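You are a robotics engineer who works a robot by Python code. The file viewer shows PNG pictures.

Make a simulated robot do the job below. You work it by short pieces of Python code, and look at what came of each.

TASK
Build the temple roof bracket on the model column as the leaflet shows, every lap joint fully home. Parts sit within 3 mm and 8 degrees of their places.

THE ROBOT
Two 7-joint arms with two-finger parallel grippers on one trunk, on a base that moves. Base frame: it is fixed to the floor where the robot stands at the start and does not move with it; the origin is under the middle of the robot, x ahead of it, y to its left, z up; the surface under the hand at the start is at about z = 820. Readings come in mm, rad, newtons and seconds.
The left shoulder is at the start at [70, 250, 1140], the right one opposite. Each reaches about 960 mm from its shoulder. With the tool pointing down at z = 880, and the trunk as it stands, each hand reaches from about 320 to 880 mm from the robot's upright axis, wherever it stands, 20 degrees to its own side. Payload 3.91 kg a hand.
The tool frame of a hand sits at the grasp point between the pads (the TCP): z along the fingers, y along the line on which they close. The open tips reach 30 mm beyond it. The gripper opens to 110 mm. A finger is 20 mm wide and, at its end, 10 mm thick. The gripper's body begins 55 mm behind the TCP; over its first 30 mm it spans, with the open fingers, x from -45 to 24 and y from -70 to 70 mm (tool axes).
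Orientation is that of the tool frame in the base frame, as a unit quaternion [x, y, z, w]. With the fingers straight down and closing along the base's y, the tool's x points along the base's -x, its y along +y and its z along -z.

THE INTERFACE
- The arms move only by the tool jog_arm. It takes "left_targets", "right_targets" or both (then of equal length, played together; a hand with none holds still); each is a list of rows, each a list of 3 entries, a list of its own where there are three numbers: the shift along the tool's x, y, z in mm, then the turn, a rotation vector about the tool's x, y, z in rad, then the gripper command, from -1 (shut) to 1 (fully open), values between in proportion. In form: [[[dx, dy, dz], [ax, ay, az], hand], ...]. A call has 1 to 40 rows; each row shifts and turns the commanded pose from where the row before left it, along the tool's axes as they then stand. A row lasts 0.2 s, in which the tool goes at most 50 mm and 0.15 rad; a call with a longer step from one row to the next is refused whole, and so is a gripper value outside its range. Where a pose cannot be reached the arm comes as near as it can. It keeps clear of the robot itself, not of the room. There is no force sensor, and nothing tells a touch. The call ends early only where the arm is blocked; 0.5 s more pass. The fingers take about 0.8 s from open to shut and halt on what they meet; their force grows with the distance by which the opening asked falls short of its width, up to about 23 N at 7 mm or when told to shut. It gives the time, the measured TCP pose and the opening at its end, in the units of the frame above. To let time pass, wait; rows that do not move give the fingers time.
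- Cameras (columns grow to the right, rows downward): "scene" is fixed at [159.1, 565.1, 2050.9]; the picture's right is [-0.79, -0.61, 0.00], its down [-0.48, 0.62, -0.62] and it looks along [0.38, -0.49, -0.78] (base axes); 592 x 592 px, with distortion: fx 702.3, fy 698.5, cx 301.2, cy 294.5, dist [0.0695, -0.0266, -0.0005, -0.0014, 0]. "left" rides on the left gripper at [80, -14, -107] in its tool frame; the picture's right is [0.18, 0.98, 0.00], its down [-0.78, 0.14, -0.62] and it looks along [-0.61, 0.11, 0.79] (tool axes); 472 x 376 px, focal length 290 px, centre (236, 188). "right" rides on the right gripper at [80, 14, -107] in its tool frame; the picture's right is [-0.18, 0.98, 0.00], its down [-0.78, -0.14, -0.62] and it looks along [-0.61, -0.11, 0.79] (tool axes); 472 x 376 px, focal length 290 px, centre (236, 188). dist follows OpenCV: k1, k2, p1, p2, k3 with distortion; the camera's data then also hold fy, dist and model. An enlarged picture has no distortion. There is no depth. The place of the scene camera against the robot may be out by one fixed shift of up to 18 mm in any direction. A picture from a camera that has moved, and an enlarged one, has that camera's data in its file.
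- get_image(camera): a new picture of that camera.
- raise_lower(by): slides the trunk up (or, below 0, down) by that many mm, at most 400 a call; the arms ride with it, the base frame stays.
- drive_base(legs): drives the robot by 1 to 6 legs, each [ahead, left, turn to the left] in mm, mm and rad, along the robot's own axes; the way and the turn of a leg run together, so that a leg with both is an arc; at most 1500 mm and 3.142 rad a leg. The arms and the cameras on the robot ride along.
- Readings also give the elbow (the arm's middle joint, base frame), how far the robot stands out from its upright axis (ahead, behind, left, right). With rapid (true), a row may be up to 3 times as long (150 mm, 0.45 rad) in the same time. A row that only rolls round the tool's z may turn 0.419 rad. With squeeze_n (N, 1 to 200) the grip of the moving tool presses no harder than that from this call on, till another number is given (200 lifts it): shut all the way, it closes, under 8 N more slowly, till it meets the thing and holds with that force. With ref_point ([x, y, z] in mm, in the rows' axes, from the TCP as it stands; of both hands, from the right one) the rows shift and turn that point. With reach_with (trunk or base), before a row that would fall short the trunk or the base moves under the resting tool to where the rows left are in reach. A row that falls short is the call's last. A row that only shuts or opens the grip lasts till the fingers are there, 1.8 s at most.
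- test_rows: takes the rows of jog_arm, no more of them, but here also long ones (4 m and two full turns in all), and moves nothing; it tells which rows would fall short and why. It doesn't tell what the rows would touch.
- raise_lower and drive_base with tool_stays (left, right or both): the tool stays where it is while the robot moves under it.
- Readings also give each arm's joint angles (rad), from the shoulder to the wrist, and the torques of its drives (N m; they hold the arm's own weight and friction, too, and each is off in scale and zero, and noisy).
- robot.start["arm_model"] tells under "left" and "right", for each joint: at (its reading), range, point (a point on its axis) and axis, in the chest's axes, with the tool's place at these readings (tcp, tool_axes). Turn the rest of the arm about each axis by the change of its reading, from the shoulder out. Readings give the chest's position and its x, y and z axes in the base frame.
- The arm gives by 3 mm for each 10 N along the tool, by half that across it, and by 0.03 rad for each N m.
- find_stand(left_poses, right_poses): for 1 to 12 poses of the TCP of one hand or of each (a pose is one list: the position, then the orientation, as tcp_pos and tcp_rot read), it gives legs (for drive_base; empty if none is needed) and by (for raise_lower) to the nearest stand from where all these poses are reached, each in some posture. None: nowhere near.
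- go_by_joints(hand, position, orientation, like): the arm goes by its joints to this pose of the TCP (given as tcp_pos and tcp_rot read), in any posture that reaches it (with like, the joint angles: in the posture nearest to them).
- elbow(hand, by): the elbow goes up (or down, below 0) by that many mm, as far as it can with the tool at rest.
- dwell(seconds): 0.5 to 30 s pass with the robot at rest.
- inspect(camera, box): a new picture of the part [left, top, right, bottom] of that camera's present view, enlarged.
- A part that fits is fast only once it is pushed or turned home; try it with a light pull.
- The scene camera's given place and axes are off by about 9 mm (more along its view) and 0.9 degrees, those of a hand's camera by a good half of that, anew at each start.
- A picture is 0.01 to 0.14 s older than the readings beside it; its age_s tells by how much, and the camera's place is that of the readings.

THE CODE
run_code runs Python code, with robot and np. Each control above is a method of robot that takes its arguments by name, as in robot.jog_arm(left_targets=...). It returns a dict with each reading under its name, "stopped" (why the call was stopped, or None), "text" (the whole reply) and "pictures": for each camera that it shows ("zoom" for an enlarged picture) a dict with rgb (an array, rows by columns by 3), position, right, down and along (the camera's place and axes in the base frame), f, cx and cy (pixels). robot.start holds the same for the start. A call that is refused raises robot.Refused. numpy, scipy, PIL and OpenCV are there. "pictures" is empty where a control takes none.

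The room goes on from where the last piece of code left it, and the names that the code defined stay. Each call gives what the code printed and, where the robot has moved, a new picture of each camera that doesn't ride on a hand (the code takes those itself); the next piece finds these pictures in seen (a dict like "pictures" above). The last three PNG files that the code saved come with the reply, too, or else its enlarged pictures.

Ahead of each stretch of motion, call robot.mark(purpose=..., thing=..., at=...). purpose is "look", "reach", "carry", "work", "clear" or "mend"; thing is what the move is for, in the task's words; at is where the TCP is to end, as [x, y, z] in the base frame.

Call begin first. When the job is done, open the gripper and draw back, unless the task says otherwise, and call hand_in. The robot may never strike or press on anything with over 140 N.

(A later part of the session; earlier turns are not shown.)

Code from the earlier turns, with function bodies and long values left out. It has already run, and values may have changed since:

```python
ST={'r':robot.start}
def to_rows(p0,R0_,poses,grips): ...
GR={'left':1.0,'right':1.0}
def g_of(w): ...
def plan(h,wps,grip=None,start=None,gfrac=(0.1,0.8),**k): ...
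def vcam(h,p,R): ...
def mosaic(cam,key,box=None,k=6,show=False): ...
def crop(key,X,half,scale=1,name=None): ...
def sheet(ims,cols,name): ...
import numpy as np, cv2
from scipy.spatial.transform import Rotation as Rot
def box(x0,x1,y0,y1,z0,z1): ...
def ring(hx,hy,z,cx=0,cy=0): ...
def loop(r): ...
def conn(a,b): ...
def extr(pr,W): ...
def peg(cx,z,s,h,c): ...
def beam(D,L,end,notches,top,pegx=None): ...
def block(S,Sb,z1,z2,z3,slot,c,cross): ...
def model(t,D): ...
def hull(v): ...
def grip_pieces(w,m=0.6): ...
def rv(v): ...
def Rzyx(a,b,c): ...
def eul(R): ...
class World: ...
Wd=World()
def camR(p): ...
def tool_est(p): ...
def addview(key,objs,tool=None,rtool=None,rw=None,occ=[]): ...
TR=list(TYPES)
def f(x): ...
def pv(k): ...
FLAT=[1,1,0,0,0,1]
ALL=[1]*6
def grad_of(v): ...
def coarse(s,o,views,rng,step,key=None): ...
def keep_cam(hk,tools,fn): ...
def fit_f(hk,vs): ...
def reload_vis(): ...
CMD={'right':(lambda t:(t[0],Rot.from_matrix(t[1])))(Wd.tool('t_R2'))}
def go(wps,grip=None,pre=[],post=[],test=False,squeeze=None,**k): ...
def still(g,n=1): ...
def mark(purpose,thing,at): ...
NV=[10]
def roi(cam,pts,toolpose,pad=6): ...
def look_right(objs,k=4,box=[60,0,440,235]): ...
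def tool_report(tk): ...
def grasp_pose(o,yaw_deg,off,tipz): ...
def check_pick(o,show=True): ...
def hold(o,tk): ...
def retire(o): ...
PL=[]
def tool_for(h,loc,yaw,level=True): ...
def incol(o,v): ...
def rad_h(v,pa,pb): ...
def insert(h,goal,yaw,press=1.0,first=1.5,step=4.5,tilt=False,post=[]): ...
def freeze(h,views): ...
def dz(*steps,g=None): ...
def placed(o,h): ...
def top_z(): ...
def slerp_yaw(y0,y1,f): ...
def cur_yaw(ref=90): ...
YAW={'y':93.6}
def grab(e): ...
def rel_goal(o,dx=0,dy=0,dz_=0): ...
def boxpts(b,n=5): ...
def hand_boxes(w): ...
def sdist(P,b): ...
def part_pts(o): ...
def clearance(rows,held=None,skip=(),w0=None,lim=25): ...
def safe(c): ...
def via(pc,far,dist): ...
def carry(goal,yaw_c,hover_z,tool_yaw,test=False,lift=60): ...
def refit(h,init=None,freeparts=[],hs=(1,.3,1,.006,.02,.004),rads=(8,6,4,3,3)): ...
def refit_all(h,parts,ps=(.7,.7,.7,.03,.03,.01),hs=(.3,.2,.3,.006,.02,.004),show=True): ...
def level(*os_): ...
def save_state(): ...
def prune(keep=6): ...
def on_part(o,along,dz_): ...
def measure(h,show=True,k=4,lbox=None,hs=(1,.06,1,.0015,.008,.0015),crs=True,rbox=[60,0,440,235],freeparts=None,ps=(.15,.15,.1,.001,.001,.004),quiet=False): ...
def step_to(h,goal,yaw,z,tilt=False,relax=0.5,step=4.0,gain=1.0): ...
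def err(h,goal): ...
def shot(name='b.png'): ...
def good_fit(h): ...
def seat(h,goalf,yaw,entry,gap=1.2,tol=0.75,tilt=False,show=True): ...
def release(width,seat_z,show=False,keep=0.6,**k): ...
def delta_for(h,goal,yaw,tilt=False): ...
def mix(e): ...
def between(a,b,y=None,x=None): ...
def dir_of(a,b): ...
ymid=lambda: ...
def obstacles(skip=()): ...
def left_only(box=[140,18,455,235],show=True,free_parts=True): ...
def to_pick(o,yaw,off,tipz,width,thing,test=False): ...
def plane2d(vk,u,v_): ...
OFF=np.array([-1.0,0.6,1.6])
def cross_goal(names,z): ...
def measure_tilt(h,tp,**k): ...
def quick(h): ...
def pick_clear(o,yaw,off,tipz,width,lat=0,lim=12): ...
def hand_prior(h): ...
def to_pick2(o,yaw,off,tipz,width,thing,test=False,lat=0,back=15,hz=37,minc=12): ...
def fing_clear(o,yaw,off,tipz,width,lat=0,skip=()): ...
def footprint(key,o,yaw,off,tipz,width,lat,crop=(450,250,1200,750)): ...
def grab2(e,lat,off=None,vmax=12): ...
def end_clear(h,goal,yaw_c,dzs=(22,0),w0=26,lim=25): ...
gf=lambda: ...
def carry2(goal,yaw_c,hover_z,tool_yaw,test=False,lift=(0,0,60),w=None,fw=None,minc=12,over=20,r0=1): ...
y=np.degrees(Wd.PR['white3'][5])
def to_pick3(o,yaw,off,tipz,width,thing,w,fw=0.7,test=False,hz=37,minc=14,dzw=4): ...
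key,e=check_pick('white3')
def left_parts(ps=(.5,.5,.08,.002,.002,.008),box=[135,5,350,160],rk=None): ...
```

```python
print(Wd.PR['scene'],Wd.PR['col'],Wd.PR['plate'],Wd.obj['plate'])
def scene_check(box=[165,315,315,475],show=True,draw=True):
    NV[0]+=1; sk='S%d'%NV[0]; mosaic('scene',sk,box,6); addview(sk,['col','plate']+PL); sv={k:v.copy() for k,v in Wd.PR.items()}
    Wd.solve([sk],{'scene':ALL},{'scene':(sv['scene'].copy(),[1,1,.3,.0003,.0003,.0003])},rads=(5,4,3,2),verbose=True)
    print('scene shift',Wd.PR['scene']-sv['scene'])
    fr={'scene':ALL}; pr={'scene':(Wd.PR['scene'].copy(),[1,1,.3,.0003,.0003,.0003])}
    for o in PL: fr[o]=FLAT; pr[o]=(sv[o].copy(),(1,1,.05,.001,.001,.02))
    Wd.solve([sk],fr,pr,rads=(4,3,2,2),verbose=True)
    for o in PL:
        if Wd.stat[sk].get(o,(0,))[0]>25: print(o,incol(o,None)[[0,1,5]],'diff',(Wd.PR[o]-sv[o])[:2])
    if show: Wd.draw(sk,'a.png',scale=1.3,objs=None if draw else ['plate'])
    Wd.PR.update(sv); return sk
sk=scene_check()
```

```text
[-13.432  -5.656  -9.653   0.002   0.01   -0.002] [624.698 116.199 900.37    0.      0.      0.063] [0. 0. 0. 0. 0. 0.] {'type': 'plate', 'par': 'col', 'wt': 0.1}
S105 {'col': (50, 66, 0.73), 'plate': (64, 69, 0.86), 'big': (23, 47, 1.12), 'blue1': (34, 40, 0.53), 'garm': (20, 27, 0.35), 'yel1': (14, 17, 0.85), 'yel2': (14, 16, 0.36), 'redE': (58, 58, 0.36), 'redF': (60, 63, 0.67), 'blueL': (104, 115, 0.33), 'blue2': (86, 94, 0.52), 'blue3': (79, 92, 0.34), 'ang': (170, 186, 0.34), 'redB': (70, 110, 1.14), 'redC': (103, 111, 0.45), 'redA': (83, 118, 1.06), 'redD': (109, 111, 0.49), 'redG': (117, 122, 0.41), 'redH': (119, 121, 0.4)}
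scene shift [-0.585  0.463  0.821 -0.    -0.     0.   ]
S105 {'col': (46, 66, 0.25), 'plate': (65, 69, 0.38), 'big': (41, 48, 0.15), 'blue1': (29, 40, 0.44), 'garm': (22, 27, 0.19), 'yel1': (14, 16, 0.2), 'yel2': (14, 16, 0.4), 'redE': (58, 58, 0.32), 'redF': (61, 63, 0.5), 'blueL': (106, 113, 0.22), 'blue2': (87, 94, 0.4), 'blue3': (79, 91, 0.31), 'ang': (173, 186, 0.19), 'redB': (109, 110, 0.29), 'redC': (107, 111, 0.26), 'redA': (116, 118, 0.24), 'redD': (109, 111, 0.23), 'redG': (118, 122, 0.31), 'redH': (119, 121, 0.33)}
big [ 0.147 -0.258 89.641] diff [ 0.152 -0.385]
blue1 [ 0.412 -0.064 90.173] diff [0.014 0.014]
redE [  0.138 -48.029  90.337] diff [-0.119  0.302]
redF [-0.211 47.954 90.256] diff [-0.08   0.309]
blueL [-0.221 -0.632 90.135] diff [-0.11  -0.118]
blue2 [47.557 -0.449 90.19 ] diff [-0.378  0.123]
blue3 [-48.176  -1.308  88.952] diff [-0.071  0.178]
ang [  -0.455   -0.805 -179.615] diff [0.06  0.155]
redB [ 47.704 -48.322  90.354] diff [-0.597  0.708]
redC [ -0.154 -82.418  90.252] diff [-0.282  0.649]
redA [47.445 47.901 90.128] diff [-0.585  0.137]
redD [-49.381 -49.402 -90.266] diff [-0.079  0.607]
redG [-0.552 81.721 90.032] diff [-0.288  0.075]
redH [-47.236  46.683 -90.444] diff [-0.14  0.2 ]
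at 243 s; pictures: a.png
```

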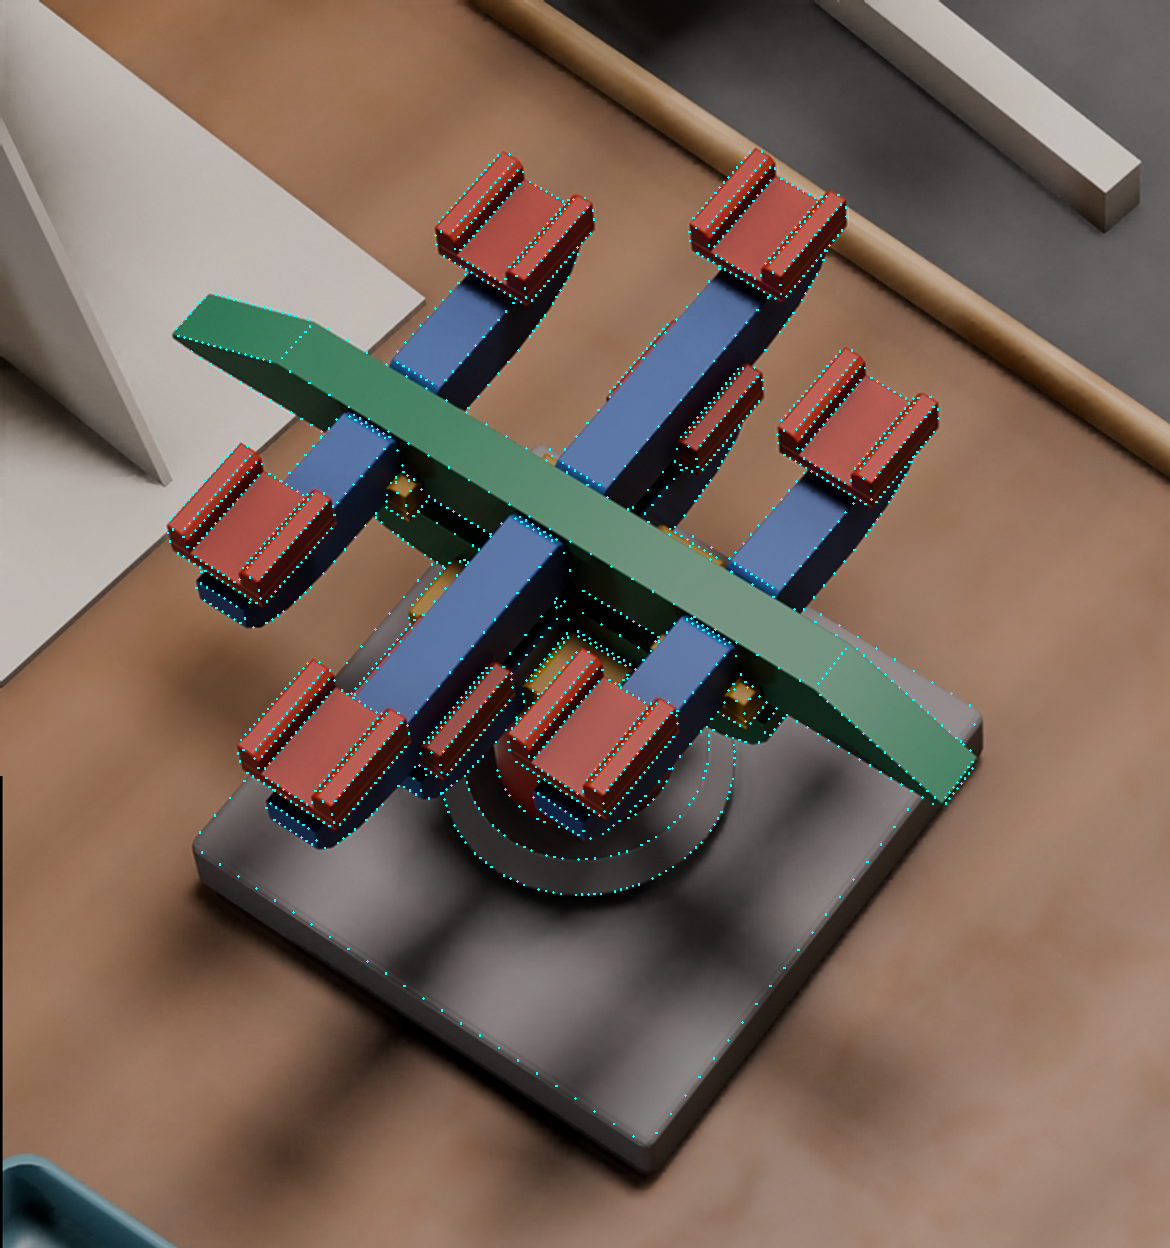

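```python
level(*PL); NEU=np.array([-0.3,0.3,1.3]); OFFC=np.array([0.2,0.7,1.0])
h=grab(mix(e)); YW=-0.4; gf=lambda:between('redA','redB',y=YW); yc=dir_of('redB','redA')
print(gf(),yc,Wd.PR[h]); print(end_clear(h,gf(),yc,w0=26))
carry2(gf(),yc,gf()[2]+7+3.5,93.6,test=True,lift=(0,-10,70),w=(690,-125),fw=0.55)
```

```text
rows 4 t 244.1 stopped None | cmd [ 754.292 -116.767  864.466] read-cmd [-0.192  0.767  1.034] [ 0.109  1.998 -5.162] w 13.1 
   q [1.251, 0.651, -1.606, 1.445, -1.801, 1.312, -1.883] tau [28.77, 2.64, 7.32, 2.13, 0.06, 0.18, 0.08] chest [76.7, -100.5, 1260.0]
[48.165 -0.4   81.025] 90.15993964989279 [ 20.    0.  -38.5   0.    0.    0. ]
{'panel': (52.4, 4), 'blue2': (20.5, 4), 'ang': (19.8, 4), 'redB': (6.0, 4)}
{'panel': (47.9, 12), 'redB': (30.4, 12), 'redC': (31.9, 10), 'redA': (30.3, 12)}
16 every row is in reach
at 244 s; pictures: scene
```

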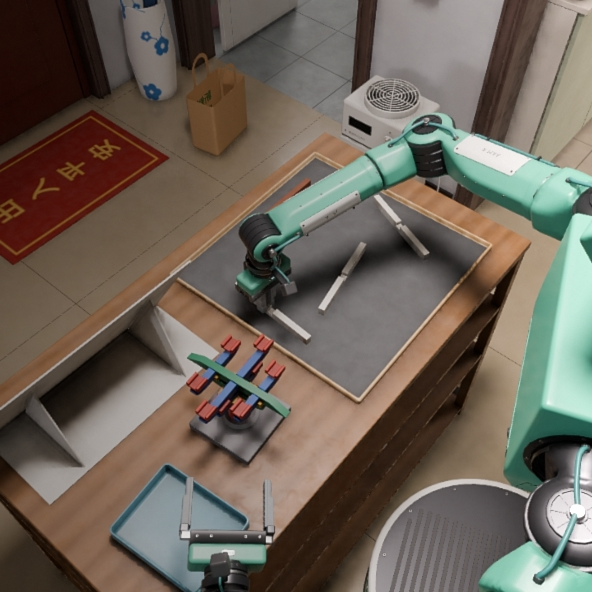

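```python
carry2(gf(),yc,gf()[2]+7+3.5,93.6,lift=(0,-10,70),w=(690,-125),fw=0.55); LBOX=[120,0,350,160]; measure(h); print(err(h,gf()),dir_of('redB','redA'))
```

```text
{'panel': (47.9, 12), 'redB': (30.4, 12), 'redC': (31.9, 10), 'redA': (30.3, 12)}
16 every row is in reach
rows 16 t 247.8 stopped None | cmd [ 673.9     98.151 1029.395] read-cmd [0.1   0.249 0.105] [ 0.     0.    -3.079] w 13.1 
   q [1.454, 0.25, -1.504, 1.407, -1.691, 1.587, -0.164] tau [32.0, -0.1, 7.88, 1.6, 0.04, 0.03, 0.09] chest [77.9, -97.9, 1261.4]
coarse hand [-1.2   -0.6    0.004] 0.51
R106 coarse 0.6 [ 1.  -1.5  1. ] 0.61
 R col 23/25 0.57 plate 38/42 0.34 big 116/136 0.22 blue1 41/50 0.61 garm 20/30 0.17 yel1 23/38 0.49 yel2 31/42 0.64 redE 48/55 0.55 redF 36/72 1.48 blueL 101/117 0.43 blue2 30/34 0.08 blue3 67/104 0.66 ang 135/169 0.53 redB 2/3 1.48 redC 12/14 0.14 redA 45/48 0.45 redD 157/238 0.39 white3_h 171/184 0.34
 L col 17/17 0.39 plate 25/25 0.51 big 124/134 0.45 blue1 55/62 0.60 garm 41/51 0.64 yel2 51/61 0.33 redE 6/6 0.68 redF 98/103 0.33 blueL 95/110 0.54 blue2 61/72 0.55 blue3 111/121 0.80 ang 105/124 0.28 redB 114/124 0.35 redC 125/133 0.39 redA 91/101 0.28 redD 157/168 0.41 redG 195/234 0.38 redH 198/223 0.34 white3_h 154/205 0.45
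 true-cmd [ 1.087 -0.666  0.176]
 in hand [ 18.966   0.055 -39.061] [-0.261  0.008  0.213] 
 HELD IN COLUMN FRAME [48.873 -2.855 90.139 -0.156  0.01  90.275]
   big [ 0.275 -0.25   0.018  0.035 -0.037 89.615] moved [ 0.28  -0.378 -0.097]
   redD [-49.385 -49.72   71.03   -0.029  -0.01  -90.093] moved [-0.083  0.289  0.025]
[-0.768  2.455 -9.099] 90.23368976102046
at 248 s; pictures: scene, a.png, b.png
```

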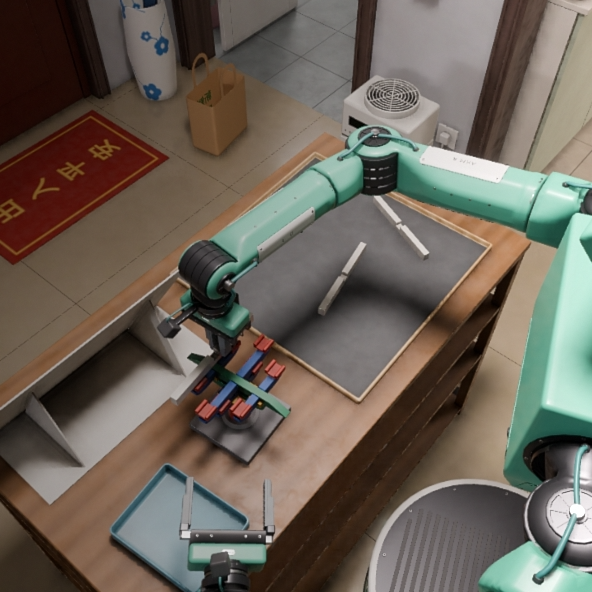

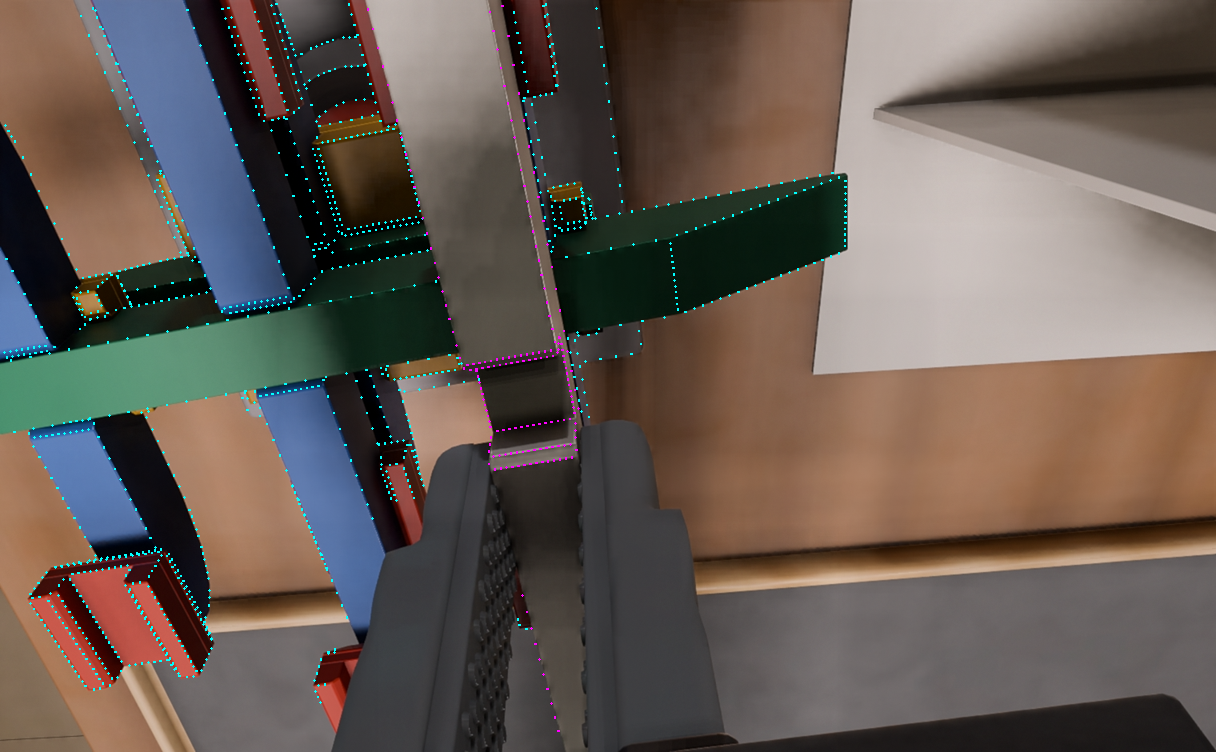

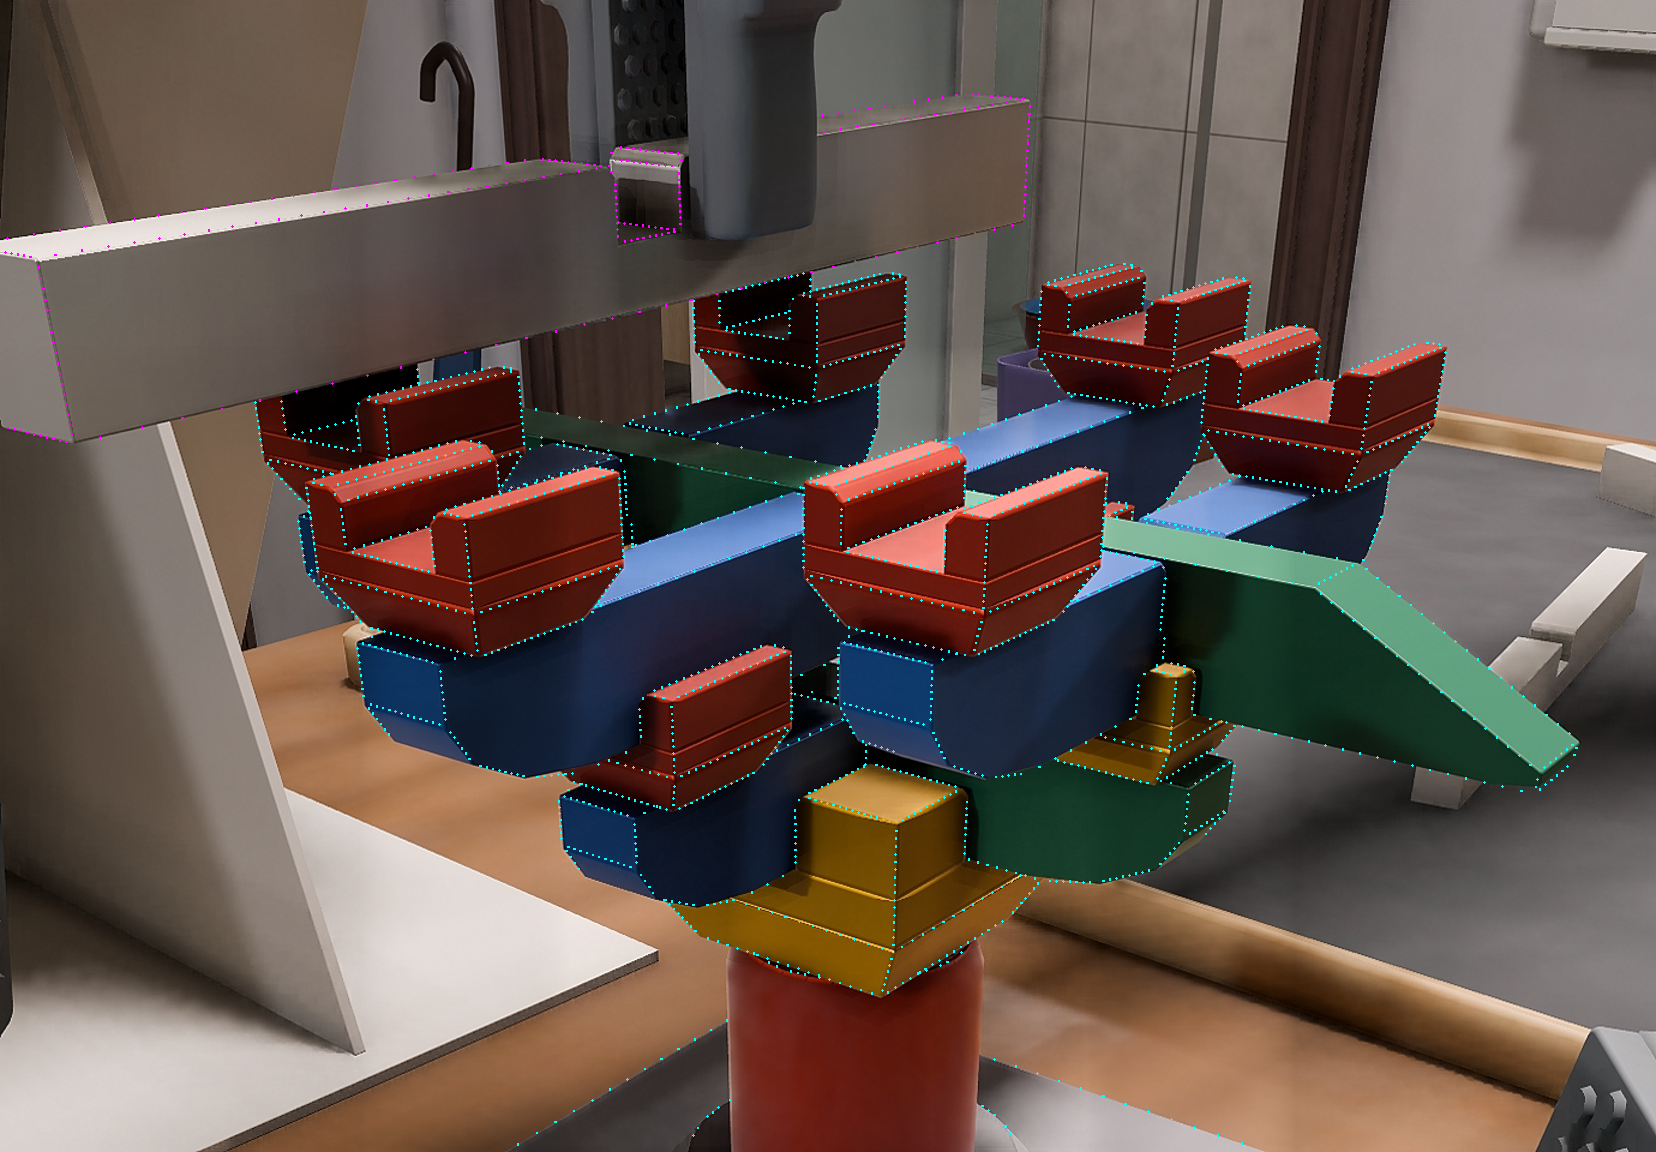

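```python
yc=dir_of('redB','redA'); g=gf(); step_to(h,g,yc,g[2]+7.3,relax=0.3,gain=1.0); quick(h)
```

```text
rows 2 t 248.6 stopped None | cmd [ 673.396  100.263 1027.26 ] read-cmd [ 0.004  1.037 -1.76 ] [ 0.     0.    -1.621] w 13.1 
   q [1.452, 0.243, -1.506, 1.401, -1.695, 1.583, -0.164] tau [31.64, 0.48, 8.08, 1.7, 0.12, 0.0, 0.15] chest [77.9, -97.9, 1261.3]
R107 coarse 0.61 [ 0.  -1.   0.5] 0.65
 true-cmd [ 0.202  0.921 -0.236]
 in hand [ 18.968   0.04  -39.033] [-0.248  0.002  0.222] 
 HELD IN COLUMN FRAME [47.743  0.908 87.61  -0.192  0.032 90.361]
err [ 0.305 -1.308 -6.571] True
at 249 s; pictures: scene, b.png
```

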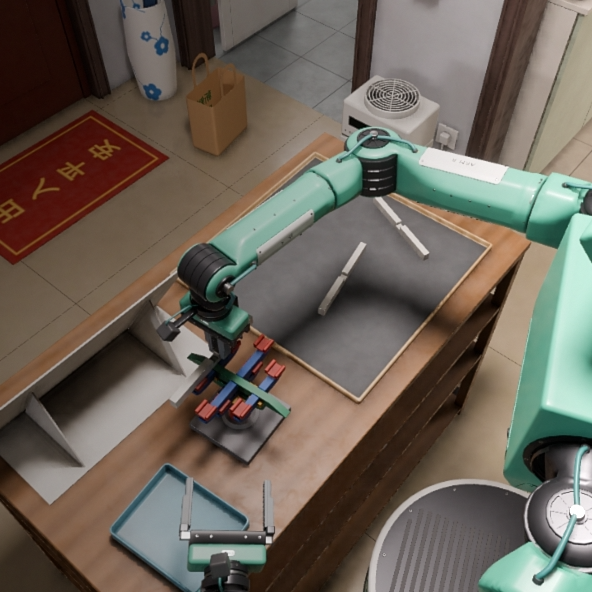

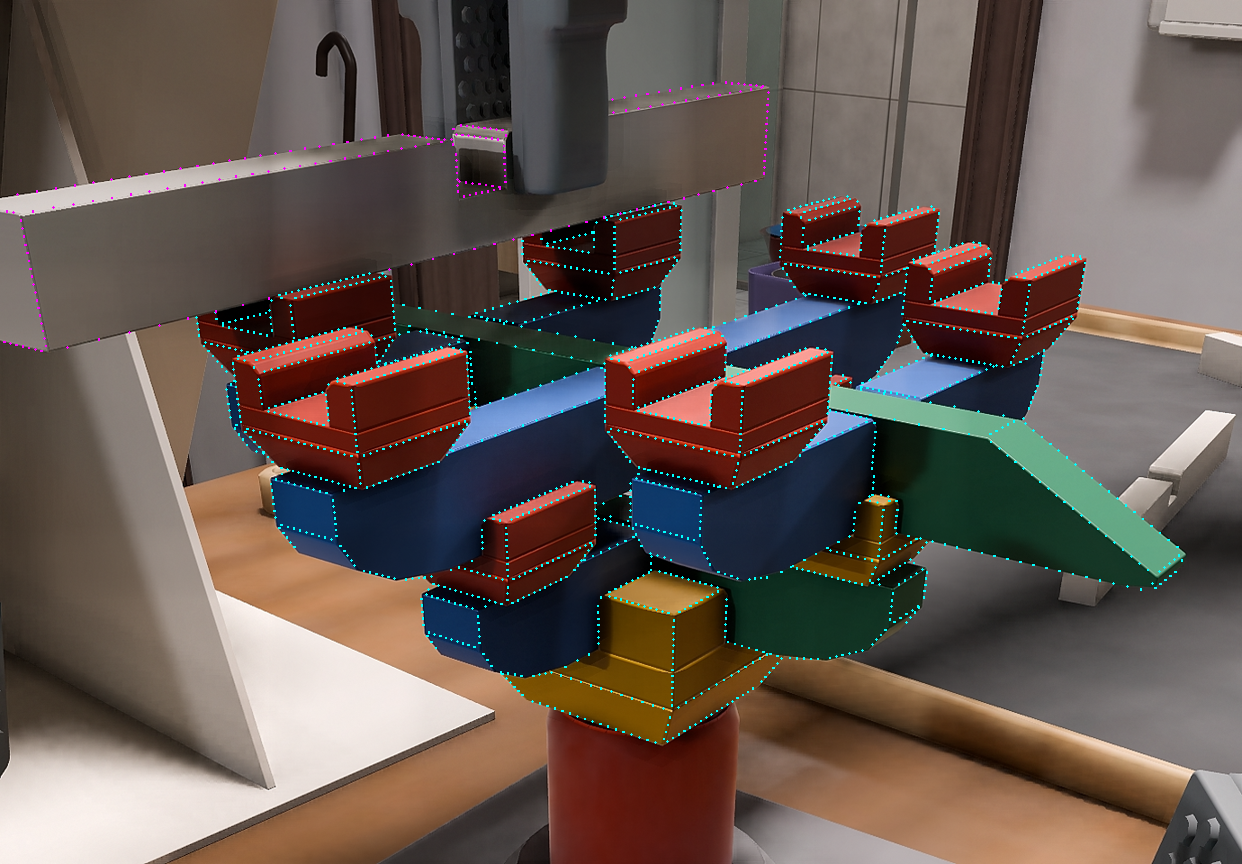

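```python
def nudge(dx,dy,dzz,dyaw=0,n=None):
    "shift the commanded pose by (dx,dy) in the column frame first, then go down by dzz; dyaw in degrees about the held part's centre"
    cR=Wd.opose('col')[1]; p0,R0_=CMD['right']; d=cR@np.array([dx,dy,0.]); R=Rot.from_euler('z',np.radians(dyaw))*R0_
    if dyaw: 
        c=R0_.apply([Wd.PR[ST['held'][1]][0],0,0]); d=d+c-Rot.from_euler('z',np.radians(dyaw)).apply(c)
    n=n or max(2,int(np.ceil(abs(dzz)/3.5))+(1 if abs(dzz)>5 else 0))
    zs=np.r_[1.2*np.sign(dzz),np.linspace(1.2*np.sign(dzz),dzz,n)[1:]] if abs(dzz)>5 else np.linspace(0,dzz,n+1)[1:]
    return go([],pre=to_rows(p0,R0_,[(p0+d+[0,0,z_],R) for z_ in zs],[GR['right']]*len(zs)))
nudge(0.3,-0.45,-5.5); quick(h)
```

```text
rows 3 t 249.7 stopped None | cmd [ 673.724   99.833 1021.76 ] read-cmd [-0.024  1.767 -1.46 ] [ 0.     0.    -1.621] w 13.1 
   q [1.445, 0.243, -1.51, 1.398, -1.7, 1.576, -0.166] tau [31.51, 0.14, 8.07, 2.03, 0.03, -0.02, 0.14] chest [77.9, -97.8, 1261.3]
R108 coarse 0.6 [ 0.5  -0.75  1.  ] 0.65
 true-cmd [ 0.502  1.071 -0.353]
 in hand [ 18.97    0.036 -39.056] [-0.248 -0.009  0.179] 
 HELD IN COLUMN FRAME [48.357  0.589 81.969 -0.18   0.023 90.29 ]
err [-0.263 -0.989 -0.915] True
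at 250 s; pictures: scene, b.png
```

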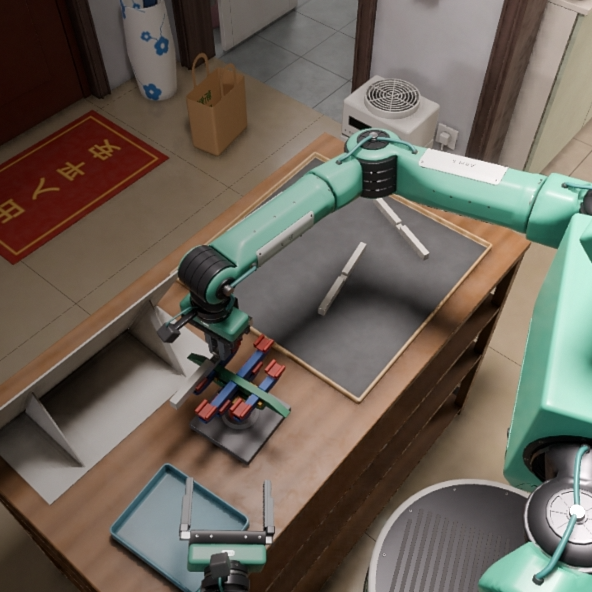

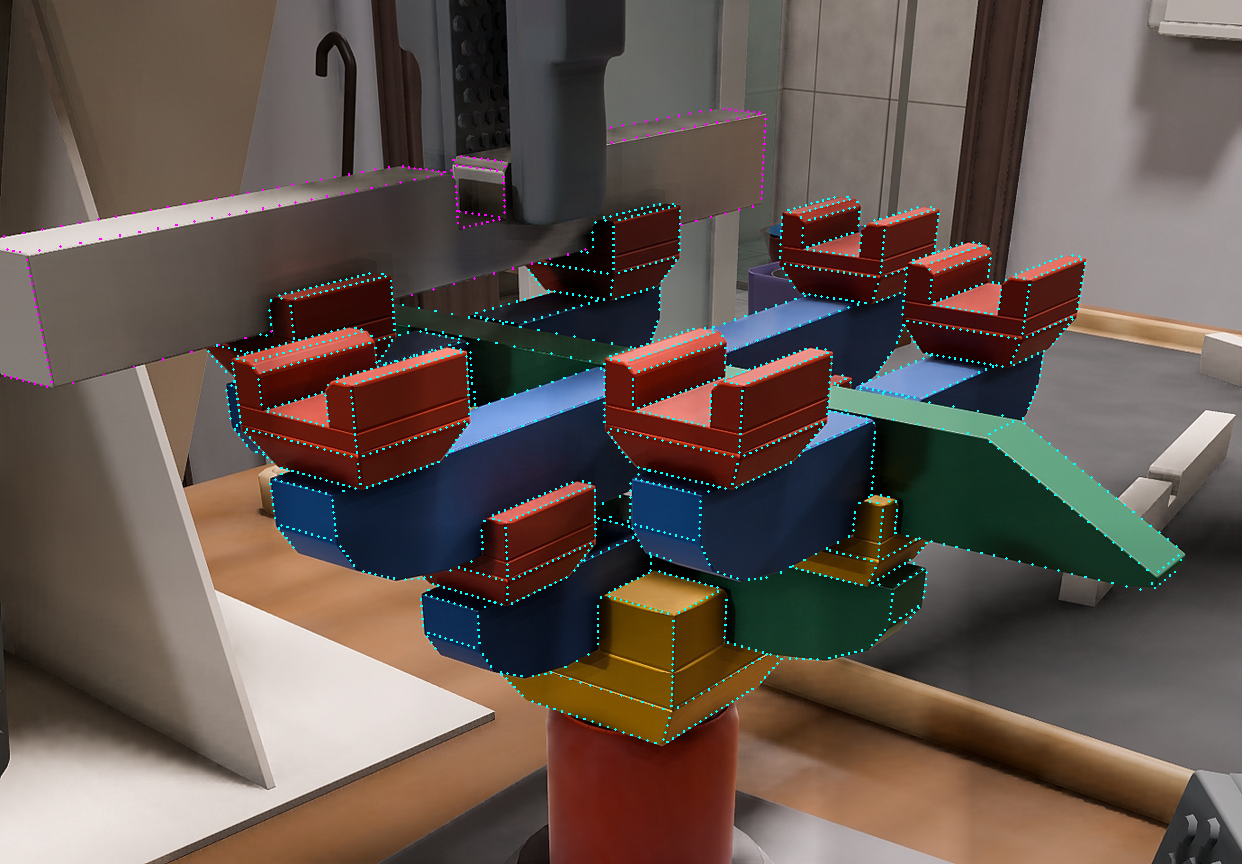

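```python
release(26,81.03); shot()
y=np.degrees(Wd.PR['white2'][5]); to_pick3('white2',y,20,8.5,26,'white beam',(672,-160),test=True)
```

```text
rows 1 t 250.8 stopped None | cmd [ 673.724   99.833 1021.76 ] read-cmd [ 0.876 -0.033 -1.56 ] [ 0.     0.    -1.621] w 26.0 
   q [1.445, 0.244, -1.51, 1.398, -1.698, 1.576, -0.168] tau [31.07, 0.45, 7.64, 1.94, 0.06, -0.01, 0.14] chest [77.8, -97.9, 1261.3]
R109 coarse 0.59 [ 0.5  -0.25  1.  ] 0.62
 true-cmd [ 0.892  0.656 -0.029]
   big [ 0.274 -0.284 -0.006  0.073 -0.059 89.698] moved [-0.048  0.052  0.033]
   blue1 [ 0.223 -0.102 20.918  0.057 -0.008 90.066] moved [-0.059 -0.03  -0.032]
   garm [  -0.209   -0.44    21.069    0.046    0.027 -179.806] moved [-0.06   0.047  0.1  ]
   yel1 [  47.931   -0.389   40.992    0.013    0.013 -179.766] moved [-0.019  0.061 -0.056]
   yel2 [ -48.206   -0.818   41.106   -0.001    0.008 -179.553] moved [-0.032  0.031  0.065]
   redE [  0.207 -48.291  40.903  -0.005  -0.001  90.445] moved [-0.108  0.013  0.047]
   redF [-0.146 47.613 41.092 -0.016 -0.005 90.327] moved [-0.106  0.079  0.077]
   blueL [-0.241 -0.629 50.712 -0.117 -0.011 90.113] moved [-0.054  0.05   0.043]
   blue2 [47.587 -0.28  50.88  -0.136  0.01  90.468] moved [-0.048  0.113 -0.103]
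   blue3 [-48.271  -1.344  50.936   0.071  -0.016  88.862] moved [-0.03   0.022  0.06 ]
   ang [  -0.038   -0.767   51.019   -0.039   -0.203 -179.711] moved [ 0.054  0.072 -0.029]
   redB [ 48.45  -48.807  70.857  -0.034  -0.039  90.58 ] moved [ 0.097  0.039 -0.155]
   redC [  0.024 -83.074  70.856  -0.005  -0.041  90.563] moved [-0.011 -0.053  0.023]
   redA [47.763 47.941 70.947 -0.084  0.024 90.436] moved [-0.072  0.062 -0.148]
   redD [-49.435 -49.63   71.078  -0.189  -0.011 -90.084] moved [0.009 0.023 0.061]
   redG [-0.138 81.368 70.91  -0.063 -0.016 89.548] moved [ 0.092 -0.126 -0.006]
   redH [-46.987  46.268  71.07   -0.083   0.088 -90.397] moved [ 0.09  -0.102  0.018]
   white3 [48.279  0.233 80.878 -0.166 -0.042 90.357] moved [-0.078 -0.356 -0.152]
{'panel': (52.8, 0), 'blue2': (31.8, 0), 'ang': (31.2, 0), 'redB': (15.5, 0), 'white3': (5.6, 0), 'white2': (17.2, 14)}
{}
15 every row is in reach
at 251 s; pictures: scene, b.png
```

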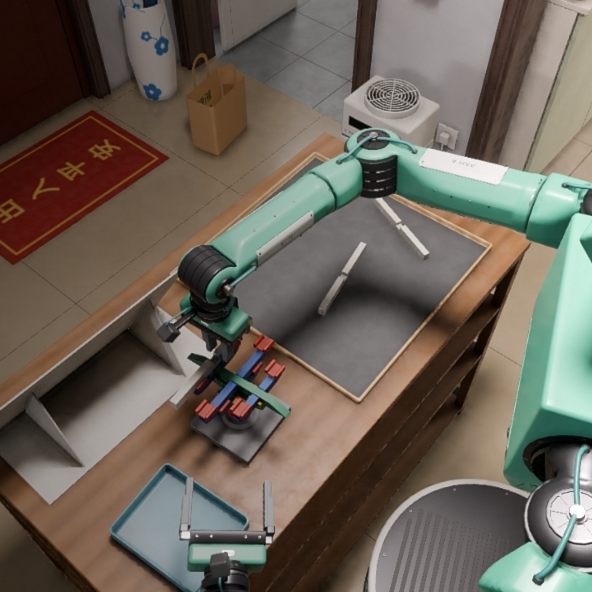

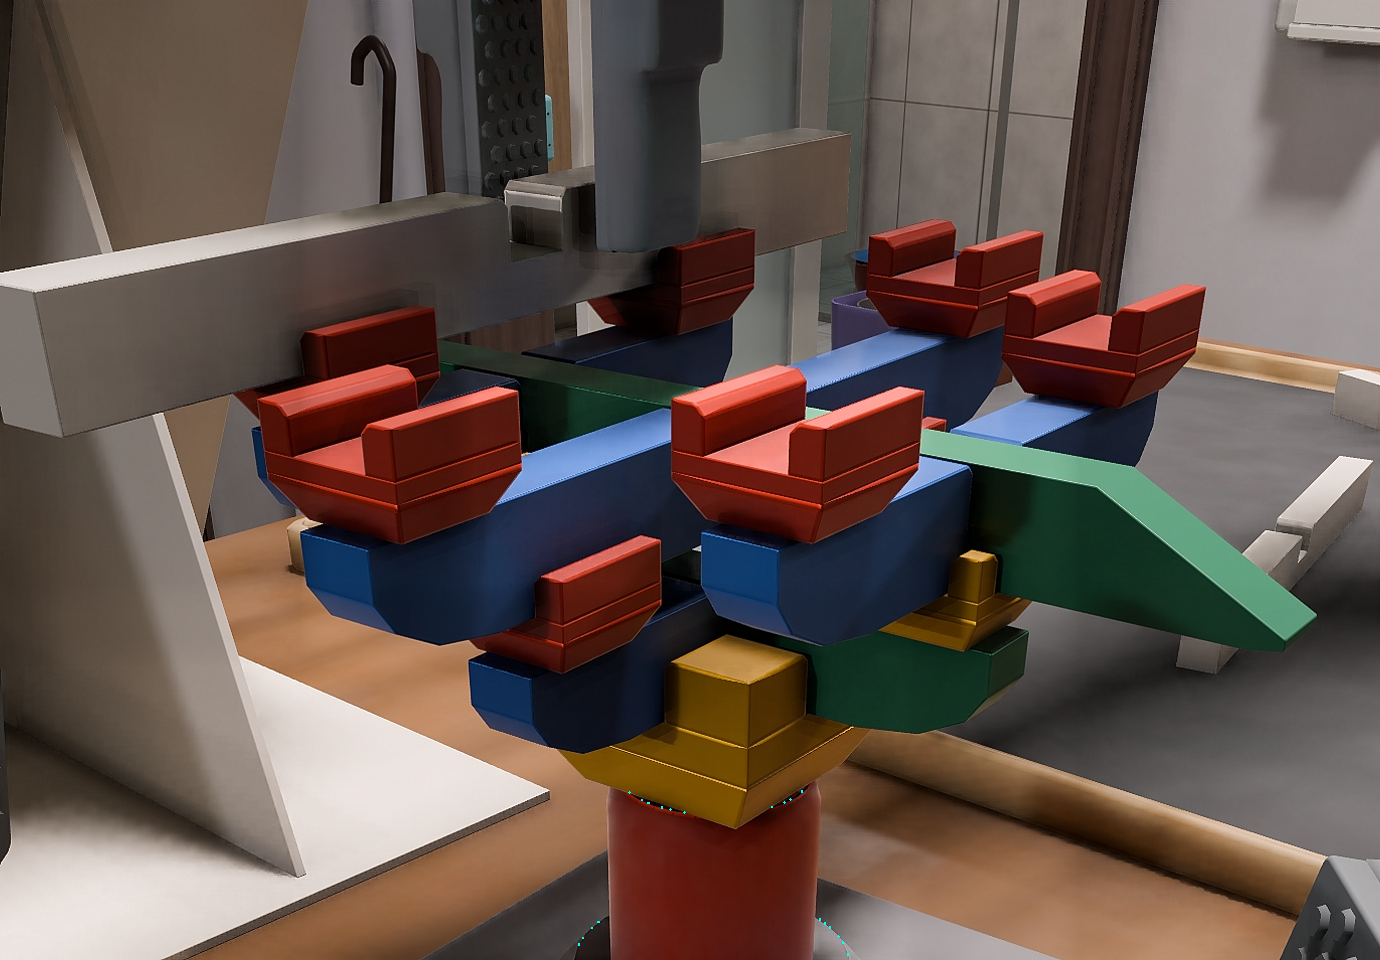

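```python
to_pick3('white2',y,20,8.5,26,'white beam',(672,-160)); key,e=check_pick('white2'); import shutil; shutil.copy('a.png','b.png')
sk=scene_check(box=[160,315,315,475])
```

```text
{'panel': (52.8, 0), 'blue2': (31.8, 0), 'ang': (31.2, 0), 'redB': (15.5, 0), 'white3': (5.6, 0), 'white2': (17.2, 14)}
{}
15 every row is in reach
rows 15 t 254.8 stopped None | cmd [ 675.53  -303.876  891.585] read-cmd [-0.03  -0.724  0.115] [ 0.     0.    -0.158] w 26.0 
   q [1.201, 1.159, -1.592, 1.878, -1.834, 1.274, -0.665] tau [19.43, 5.5, 7.2, 2.36, 0.02, 0.18, 0.11] chest [76.5, -101.4, 1260.8]
coarse (array([ 0.25, -0.75,  2.  ]), np.float64(0.5414718003703177))
R110 {'white2': (201, 224, 0.24)}
part shift [-0.013  0.106  0.     0.     0.    -0.   ]
true [ 675.76  -304.484  891.034] true-cmd [ 0.23  -0.608 -0.551] [-2.648 -1.222 -0.718]  true-read [ 0.147 -1.18   0.661] [-0.832 -0.334  0.05 ]
S111 {'col': (47, 66, 0.61), 'plate': (64, 69, 0.71), 'big': (31, 47, 0.51), 'blue1': (30, 41, 0.84), 'garm': (22, 27, 0.38), 'yel1': (14, 16, 0.49), 'yel2': (17, 18, 0.4), 'redE': (58, 58, 0.39), 'redF': (62, 63, 0.6), 'blueL': (106, 114, 0.35), 'blue2': (50, 60, 0.42), 'blue3': (75, 93, 0.6), 'ang': (152, 174, 0.64), 'redB': (38, 48, 0.77), 'redC': (101, 111, 0.44), 'redA': (41, 52, 0.82), 'redD': (108, 111, 0.83), 'redG': (107, 122, 0.58), 'redH': (110, 121, 0.45), 'white3': (148, 170, 0.88)}
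scene shift [-0.433  0.458  0.721 -0.    -0.    -0.   ]
S111 {'col': (45, 66, 0.25), 'plate': (64, 69, 0.4), 'big': (38, 48, 0.13), 'blue1': (28, 40, 0.42), 'garm': (22, 27, 0.09), 'yel1': (13, 15, 0.19), 'yel2': (14, 16, 0.42), 'redE': (58, 58, 0.33), 'redF': (61, 63, 0.49), 'blueL': (107, 113, 0.26), 'blue2': (54, 60, 0.42), 'blue3': (81, 92, 0.35), 'ang': (158, 174, 0.25), 'redB': (43, 48, 0.25), 'redC': (107, 111, 0.25), 'redA': (52, 52, 0.27), 'redD': (110, 111, 0.25), 'redG': (118, 122, 0.33), 'redH': (118, 121, 0.35), 'white3': (160, 172, 0.26)}
big [ 0.244 -0.356 89.65 ] diff [-0.029 -0.072]
blue1 [ 0.39  -0.075 90.183] diff [0.167 0.027]
redE [  0.056 -48.019  90.296] diff [-0.151  0.272]
redF [-0.228 47.944 90.261] diff [-0.083  0.331]
blueL [-0.299 -0.62  90.093] diff [-0.059  0.009]
blue2 [47.64  -0.319 90.377] diff [ 0.052 -0.039]
blue3 [-48.188  -1.266  88.932] diff [0.083 0.078]
ang [  -0.537   -0.725 -179.586] diff [-0.499  0.042]
redB [ 48.071 -48.391  90.617] diff [-0.379  0.416]
redC [ -0.209 -82.469  90.238] diff [-0.233  0.606]
redA [47.377 48.028 90.407] diff [-0.386  0.087]
redD [-49.335 -49.354 -90.252] diff [0.1   0.276]
redG [-0.48  81.678 89.99 ] diff [-0.342  0.31 ]
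redH [-47.114  46.657 -90.428] diff [-0.127  0.389]
white3 [47.835  0.458 90.399] diff [-0.444  0.225]
at 255 s; pictures: scene, b.png, a.png
```

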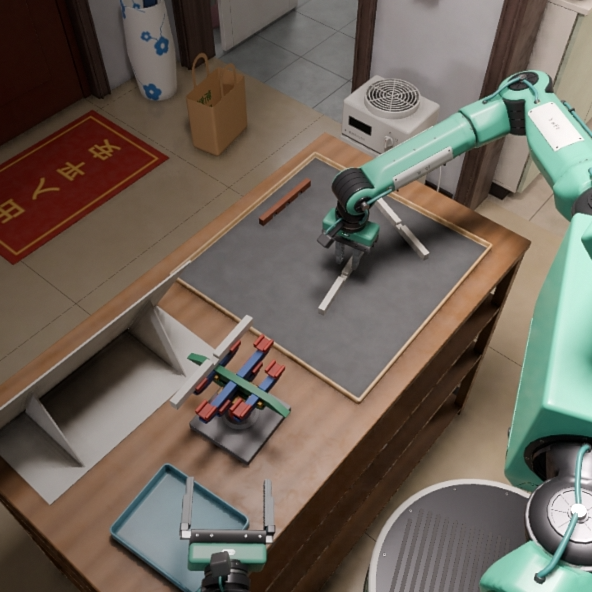

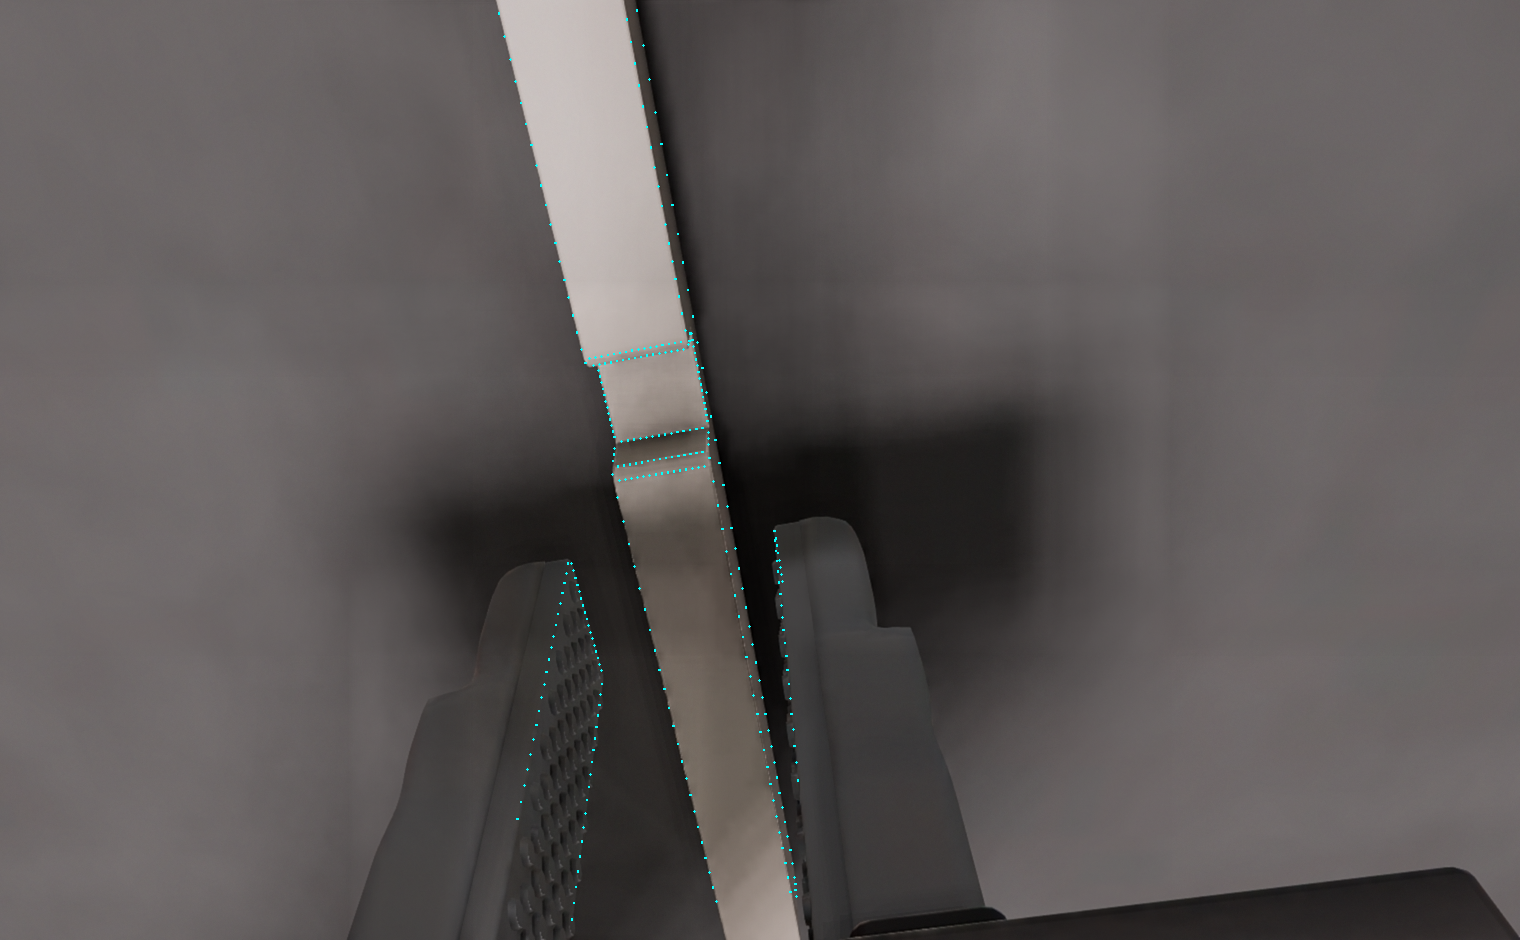

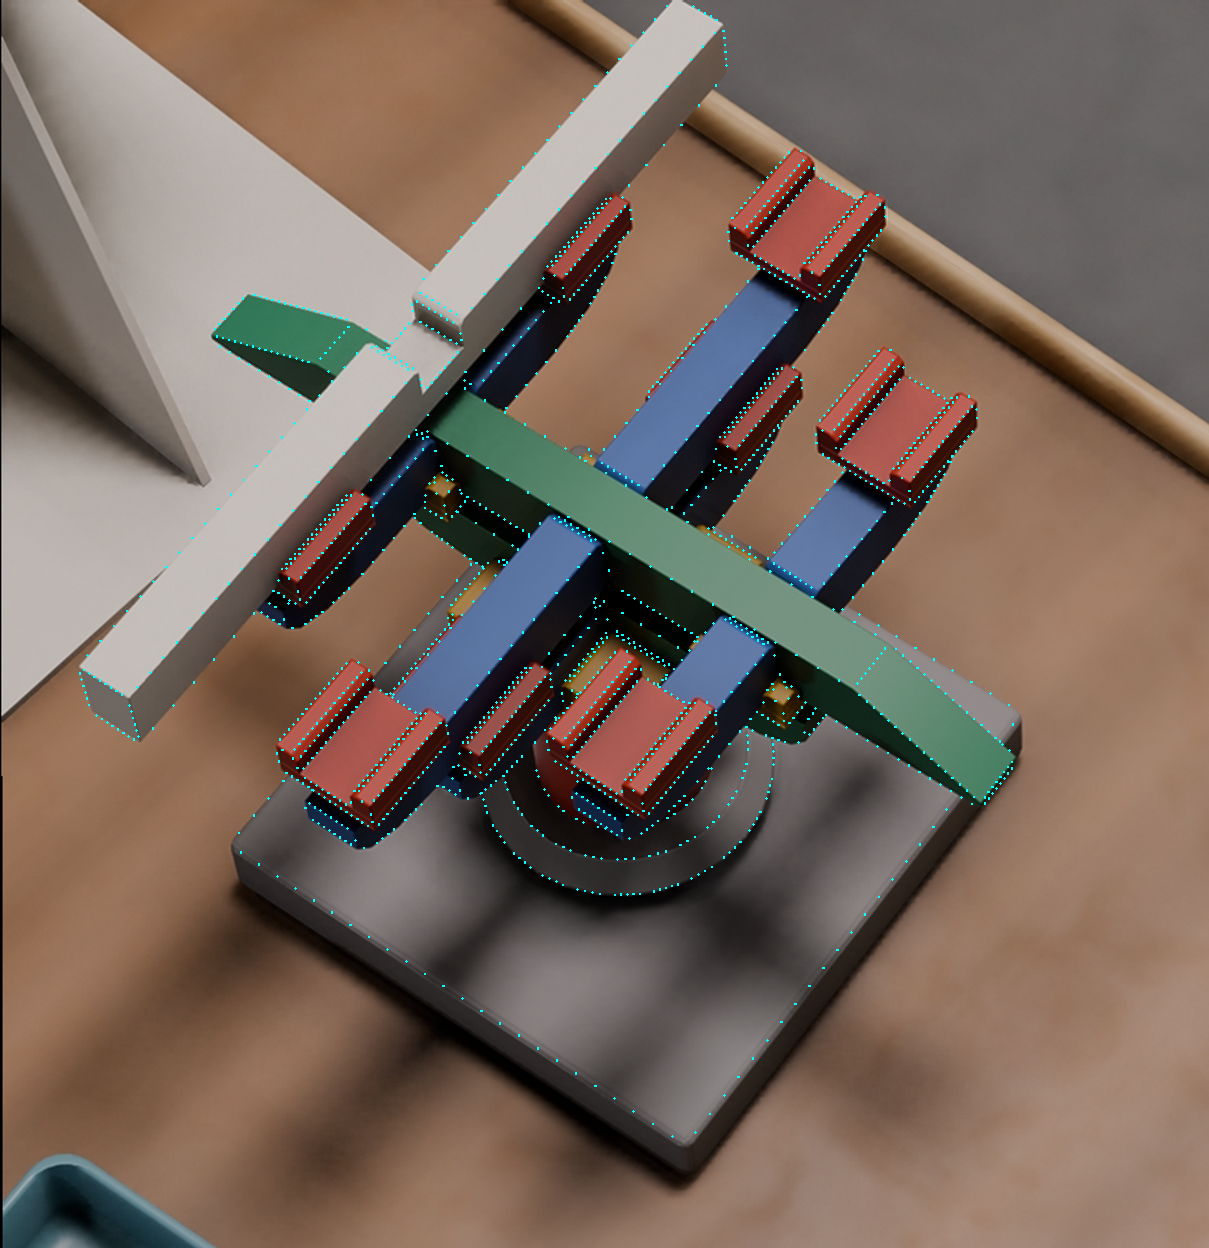

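```python
e2=(0.5*e[0]+0.5*np.array([-0.2,0.2,0.5]),e[1])
h=grab(e2); gf=lambda:between('redG','redC',y=Wd.PR['white3'][1]); yc=dir_of('redC','redG')
print(gf(),yc); print(end_clear(h,gf(),yc,w0=26))
carry2(gf(),yc,gf()[2]+7+3.5,93.6,lift=(0,0,70),w=(640,-165),over=16); measure(h); print(err(h,gf()),dir_of('redC','redG'))
```

```text
rows 4 t 256.2 stopped None | cmd [ 674.497 -302.967  864.711] read-cmd [-0.497 -0.433 -0.611] [ 0.     0.    -0.269] w 13.1 
   q [1.159, 1.138, -1.604, 1.848, -1.864, 1.23, -0.66] tau [19.15, 5.93, 7.26, 2.55, -0.04, -0.01, 0.12] chest [76.6, -101.4, 1260.8]
[-0.057  0.233 80.883] 90.05644489599914
{'blueL': (20.5, 4), 'ang': (19.5, 4), 'redB': (14.0, 4), 'redD': (15.2, 4), 'white3': (18.4, 2)}
{'redC': (34.7, 11)}
15 every row is in reach
rows 15 t 259.8 stopped None | cmd [ 625.696   95.768 1029.254] read-cmd [ 1.304  2.932 -0.654] [-2.736 -2.916 -4.099] w 13.1 
   q [1.452, 0.26, -1.513, 1.55, -1.691, 1.595, -0.03] tau [30.41, 0.38, 8.17, 1.89, 0.11, 0.14, 0.15] chest [78.0, -97.8, 1260.6]
coarse hand [-0.8   -0.6   -0.004] 0.54
R112 coarse 0.61 [-0.25 -1.5   2.  ] 0.59
 R col 37/48 0.61 plate 29/30 1.05 big 125/154 0.18 blue1 25/30 0.12 garm 36/36 0.15 yel1 24/39 0.31 yel2 32/41 0.60 redF 18/38 0.80 blueL 33/35 0.22 blue2 46/53 0.27 blue3 92/125 0.88 ang 203/249 0.64 redB 99/117 0.42 redC 16/16 0.21 redA 33/41 0.19 redD 99/132 0.27 redH 163/200 0.50 white3 198/212 0.24 white2_h 167/186 0.18
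 L col 16/17 0.46 plate 25/25 0.31 big 126/134 0.32 blue1 53/62 0.56 garm 34/51 0.61 yel2 54/62 0.33 redE 6/6 0.32 redF 97/103 0.48 blueL 92/110 0.81 blue2 58/60 0.65 blue3 102/120 0.92 ang 97/117 0.53 redB 19/21 0.19 redC 90/102 0.35 redA 4/5 1.01 redD 159/168 0.48 redG 153/174 0.44 redH 189/222 0.49 white3 63/74 0.29 white2_h 184/236 0.34
 true-cmd [0.442 1.887 0.478]
 in hand [ 19.243  -0.123 -38.88 ] [-0.187 -0.204 -0.173] 
 HELD IN COLUMN FRAME [ 0.497  0.513 90.417 -0.31  -0.011 89.793]
   redH [-46.99   46.538  71.077  -0.023  -0.001 -90.408] moved [-0.003  0.271  0.006]
[-0.54  -0.332 -9.56 ] 90.06657848994813
at 260 s; pictures: scene, a.png, b.png
```

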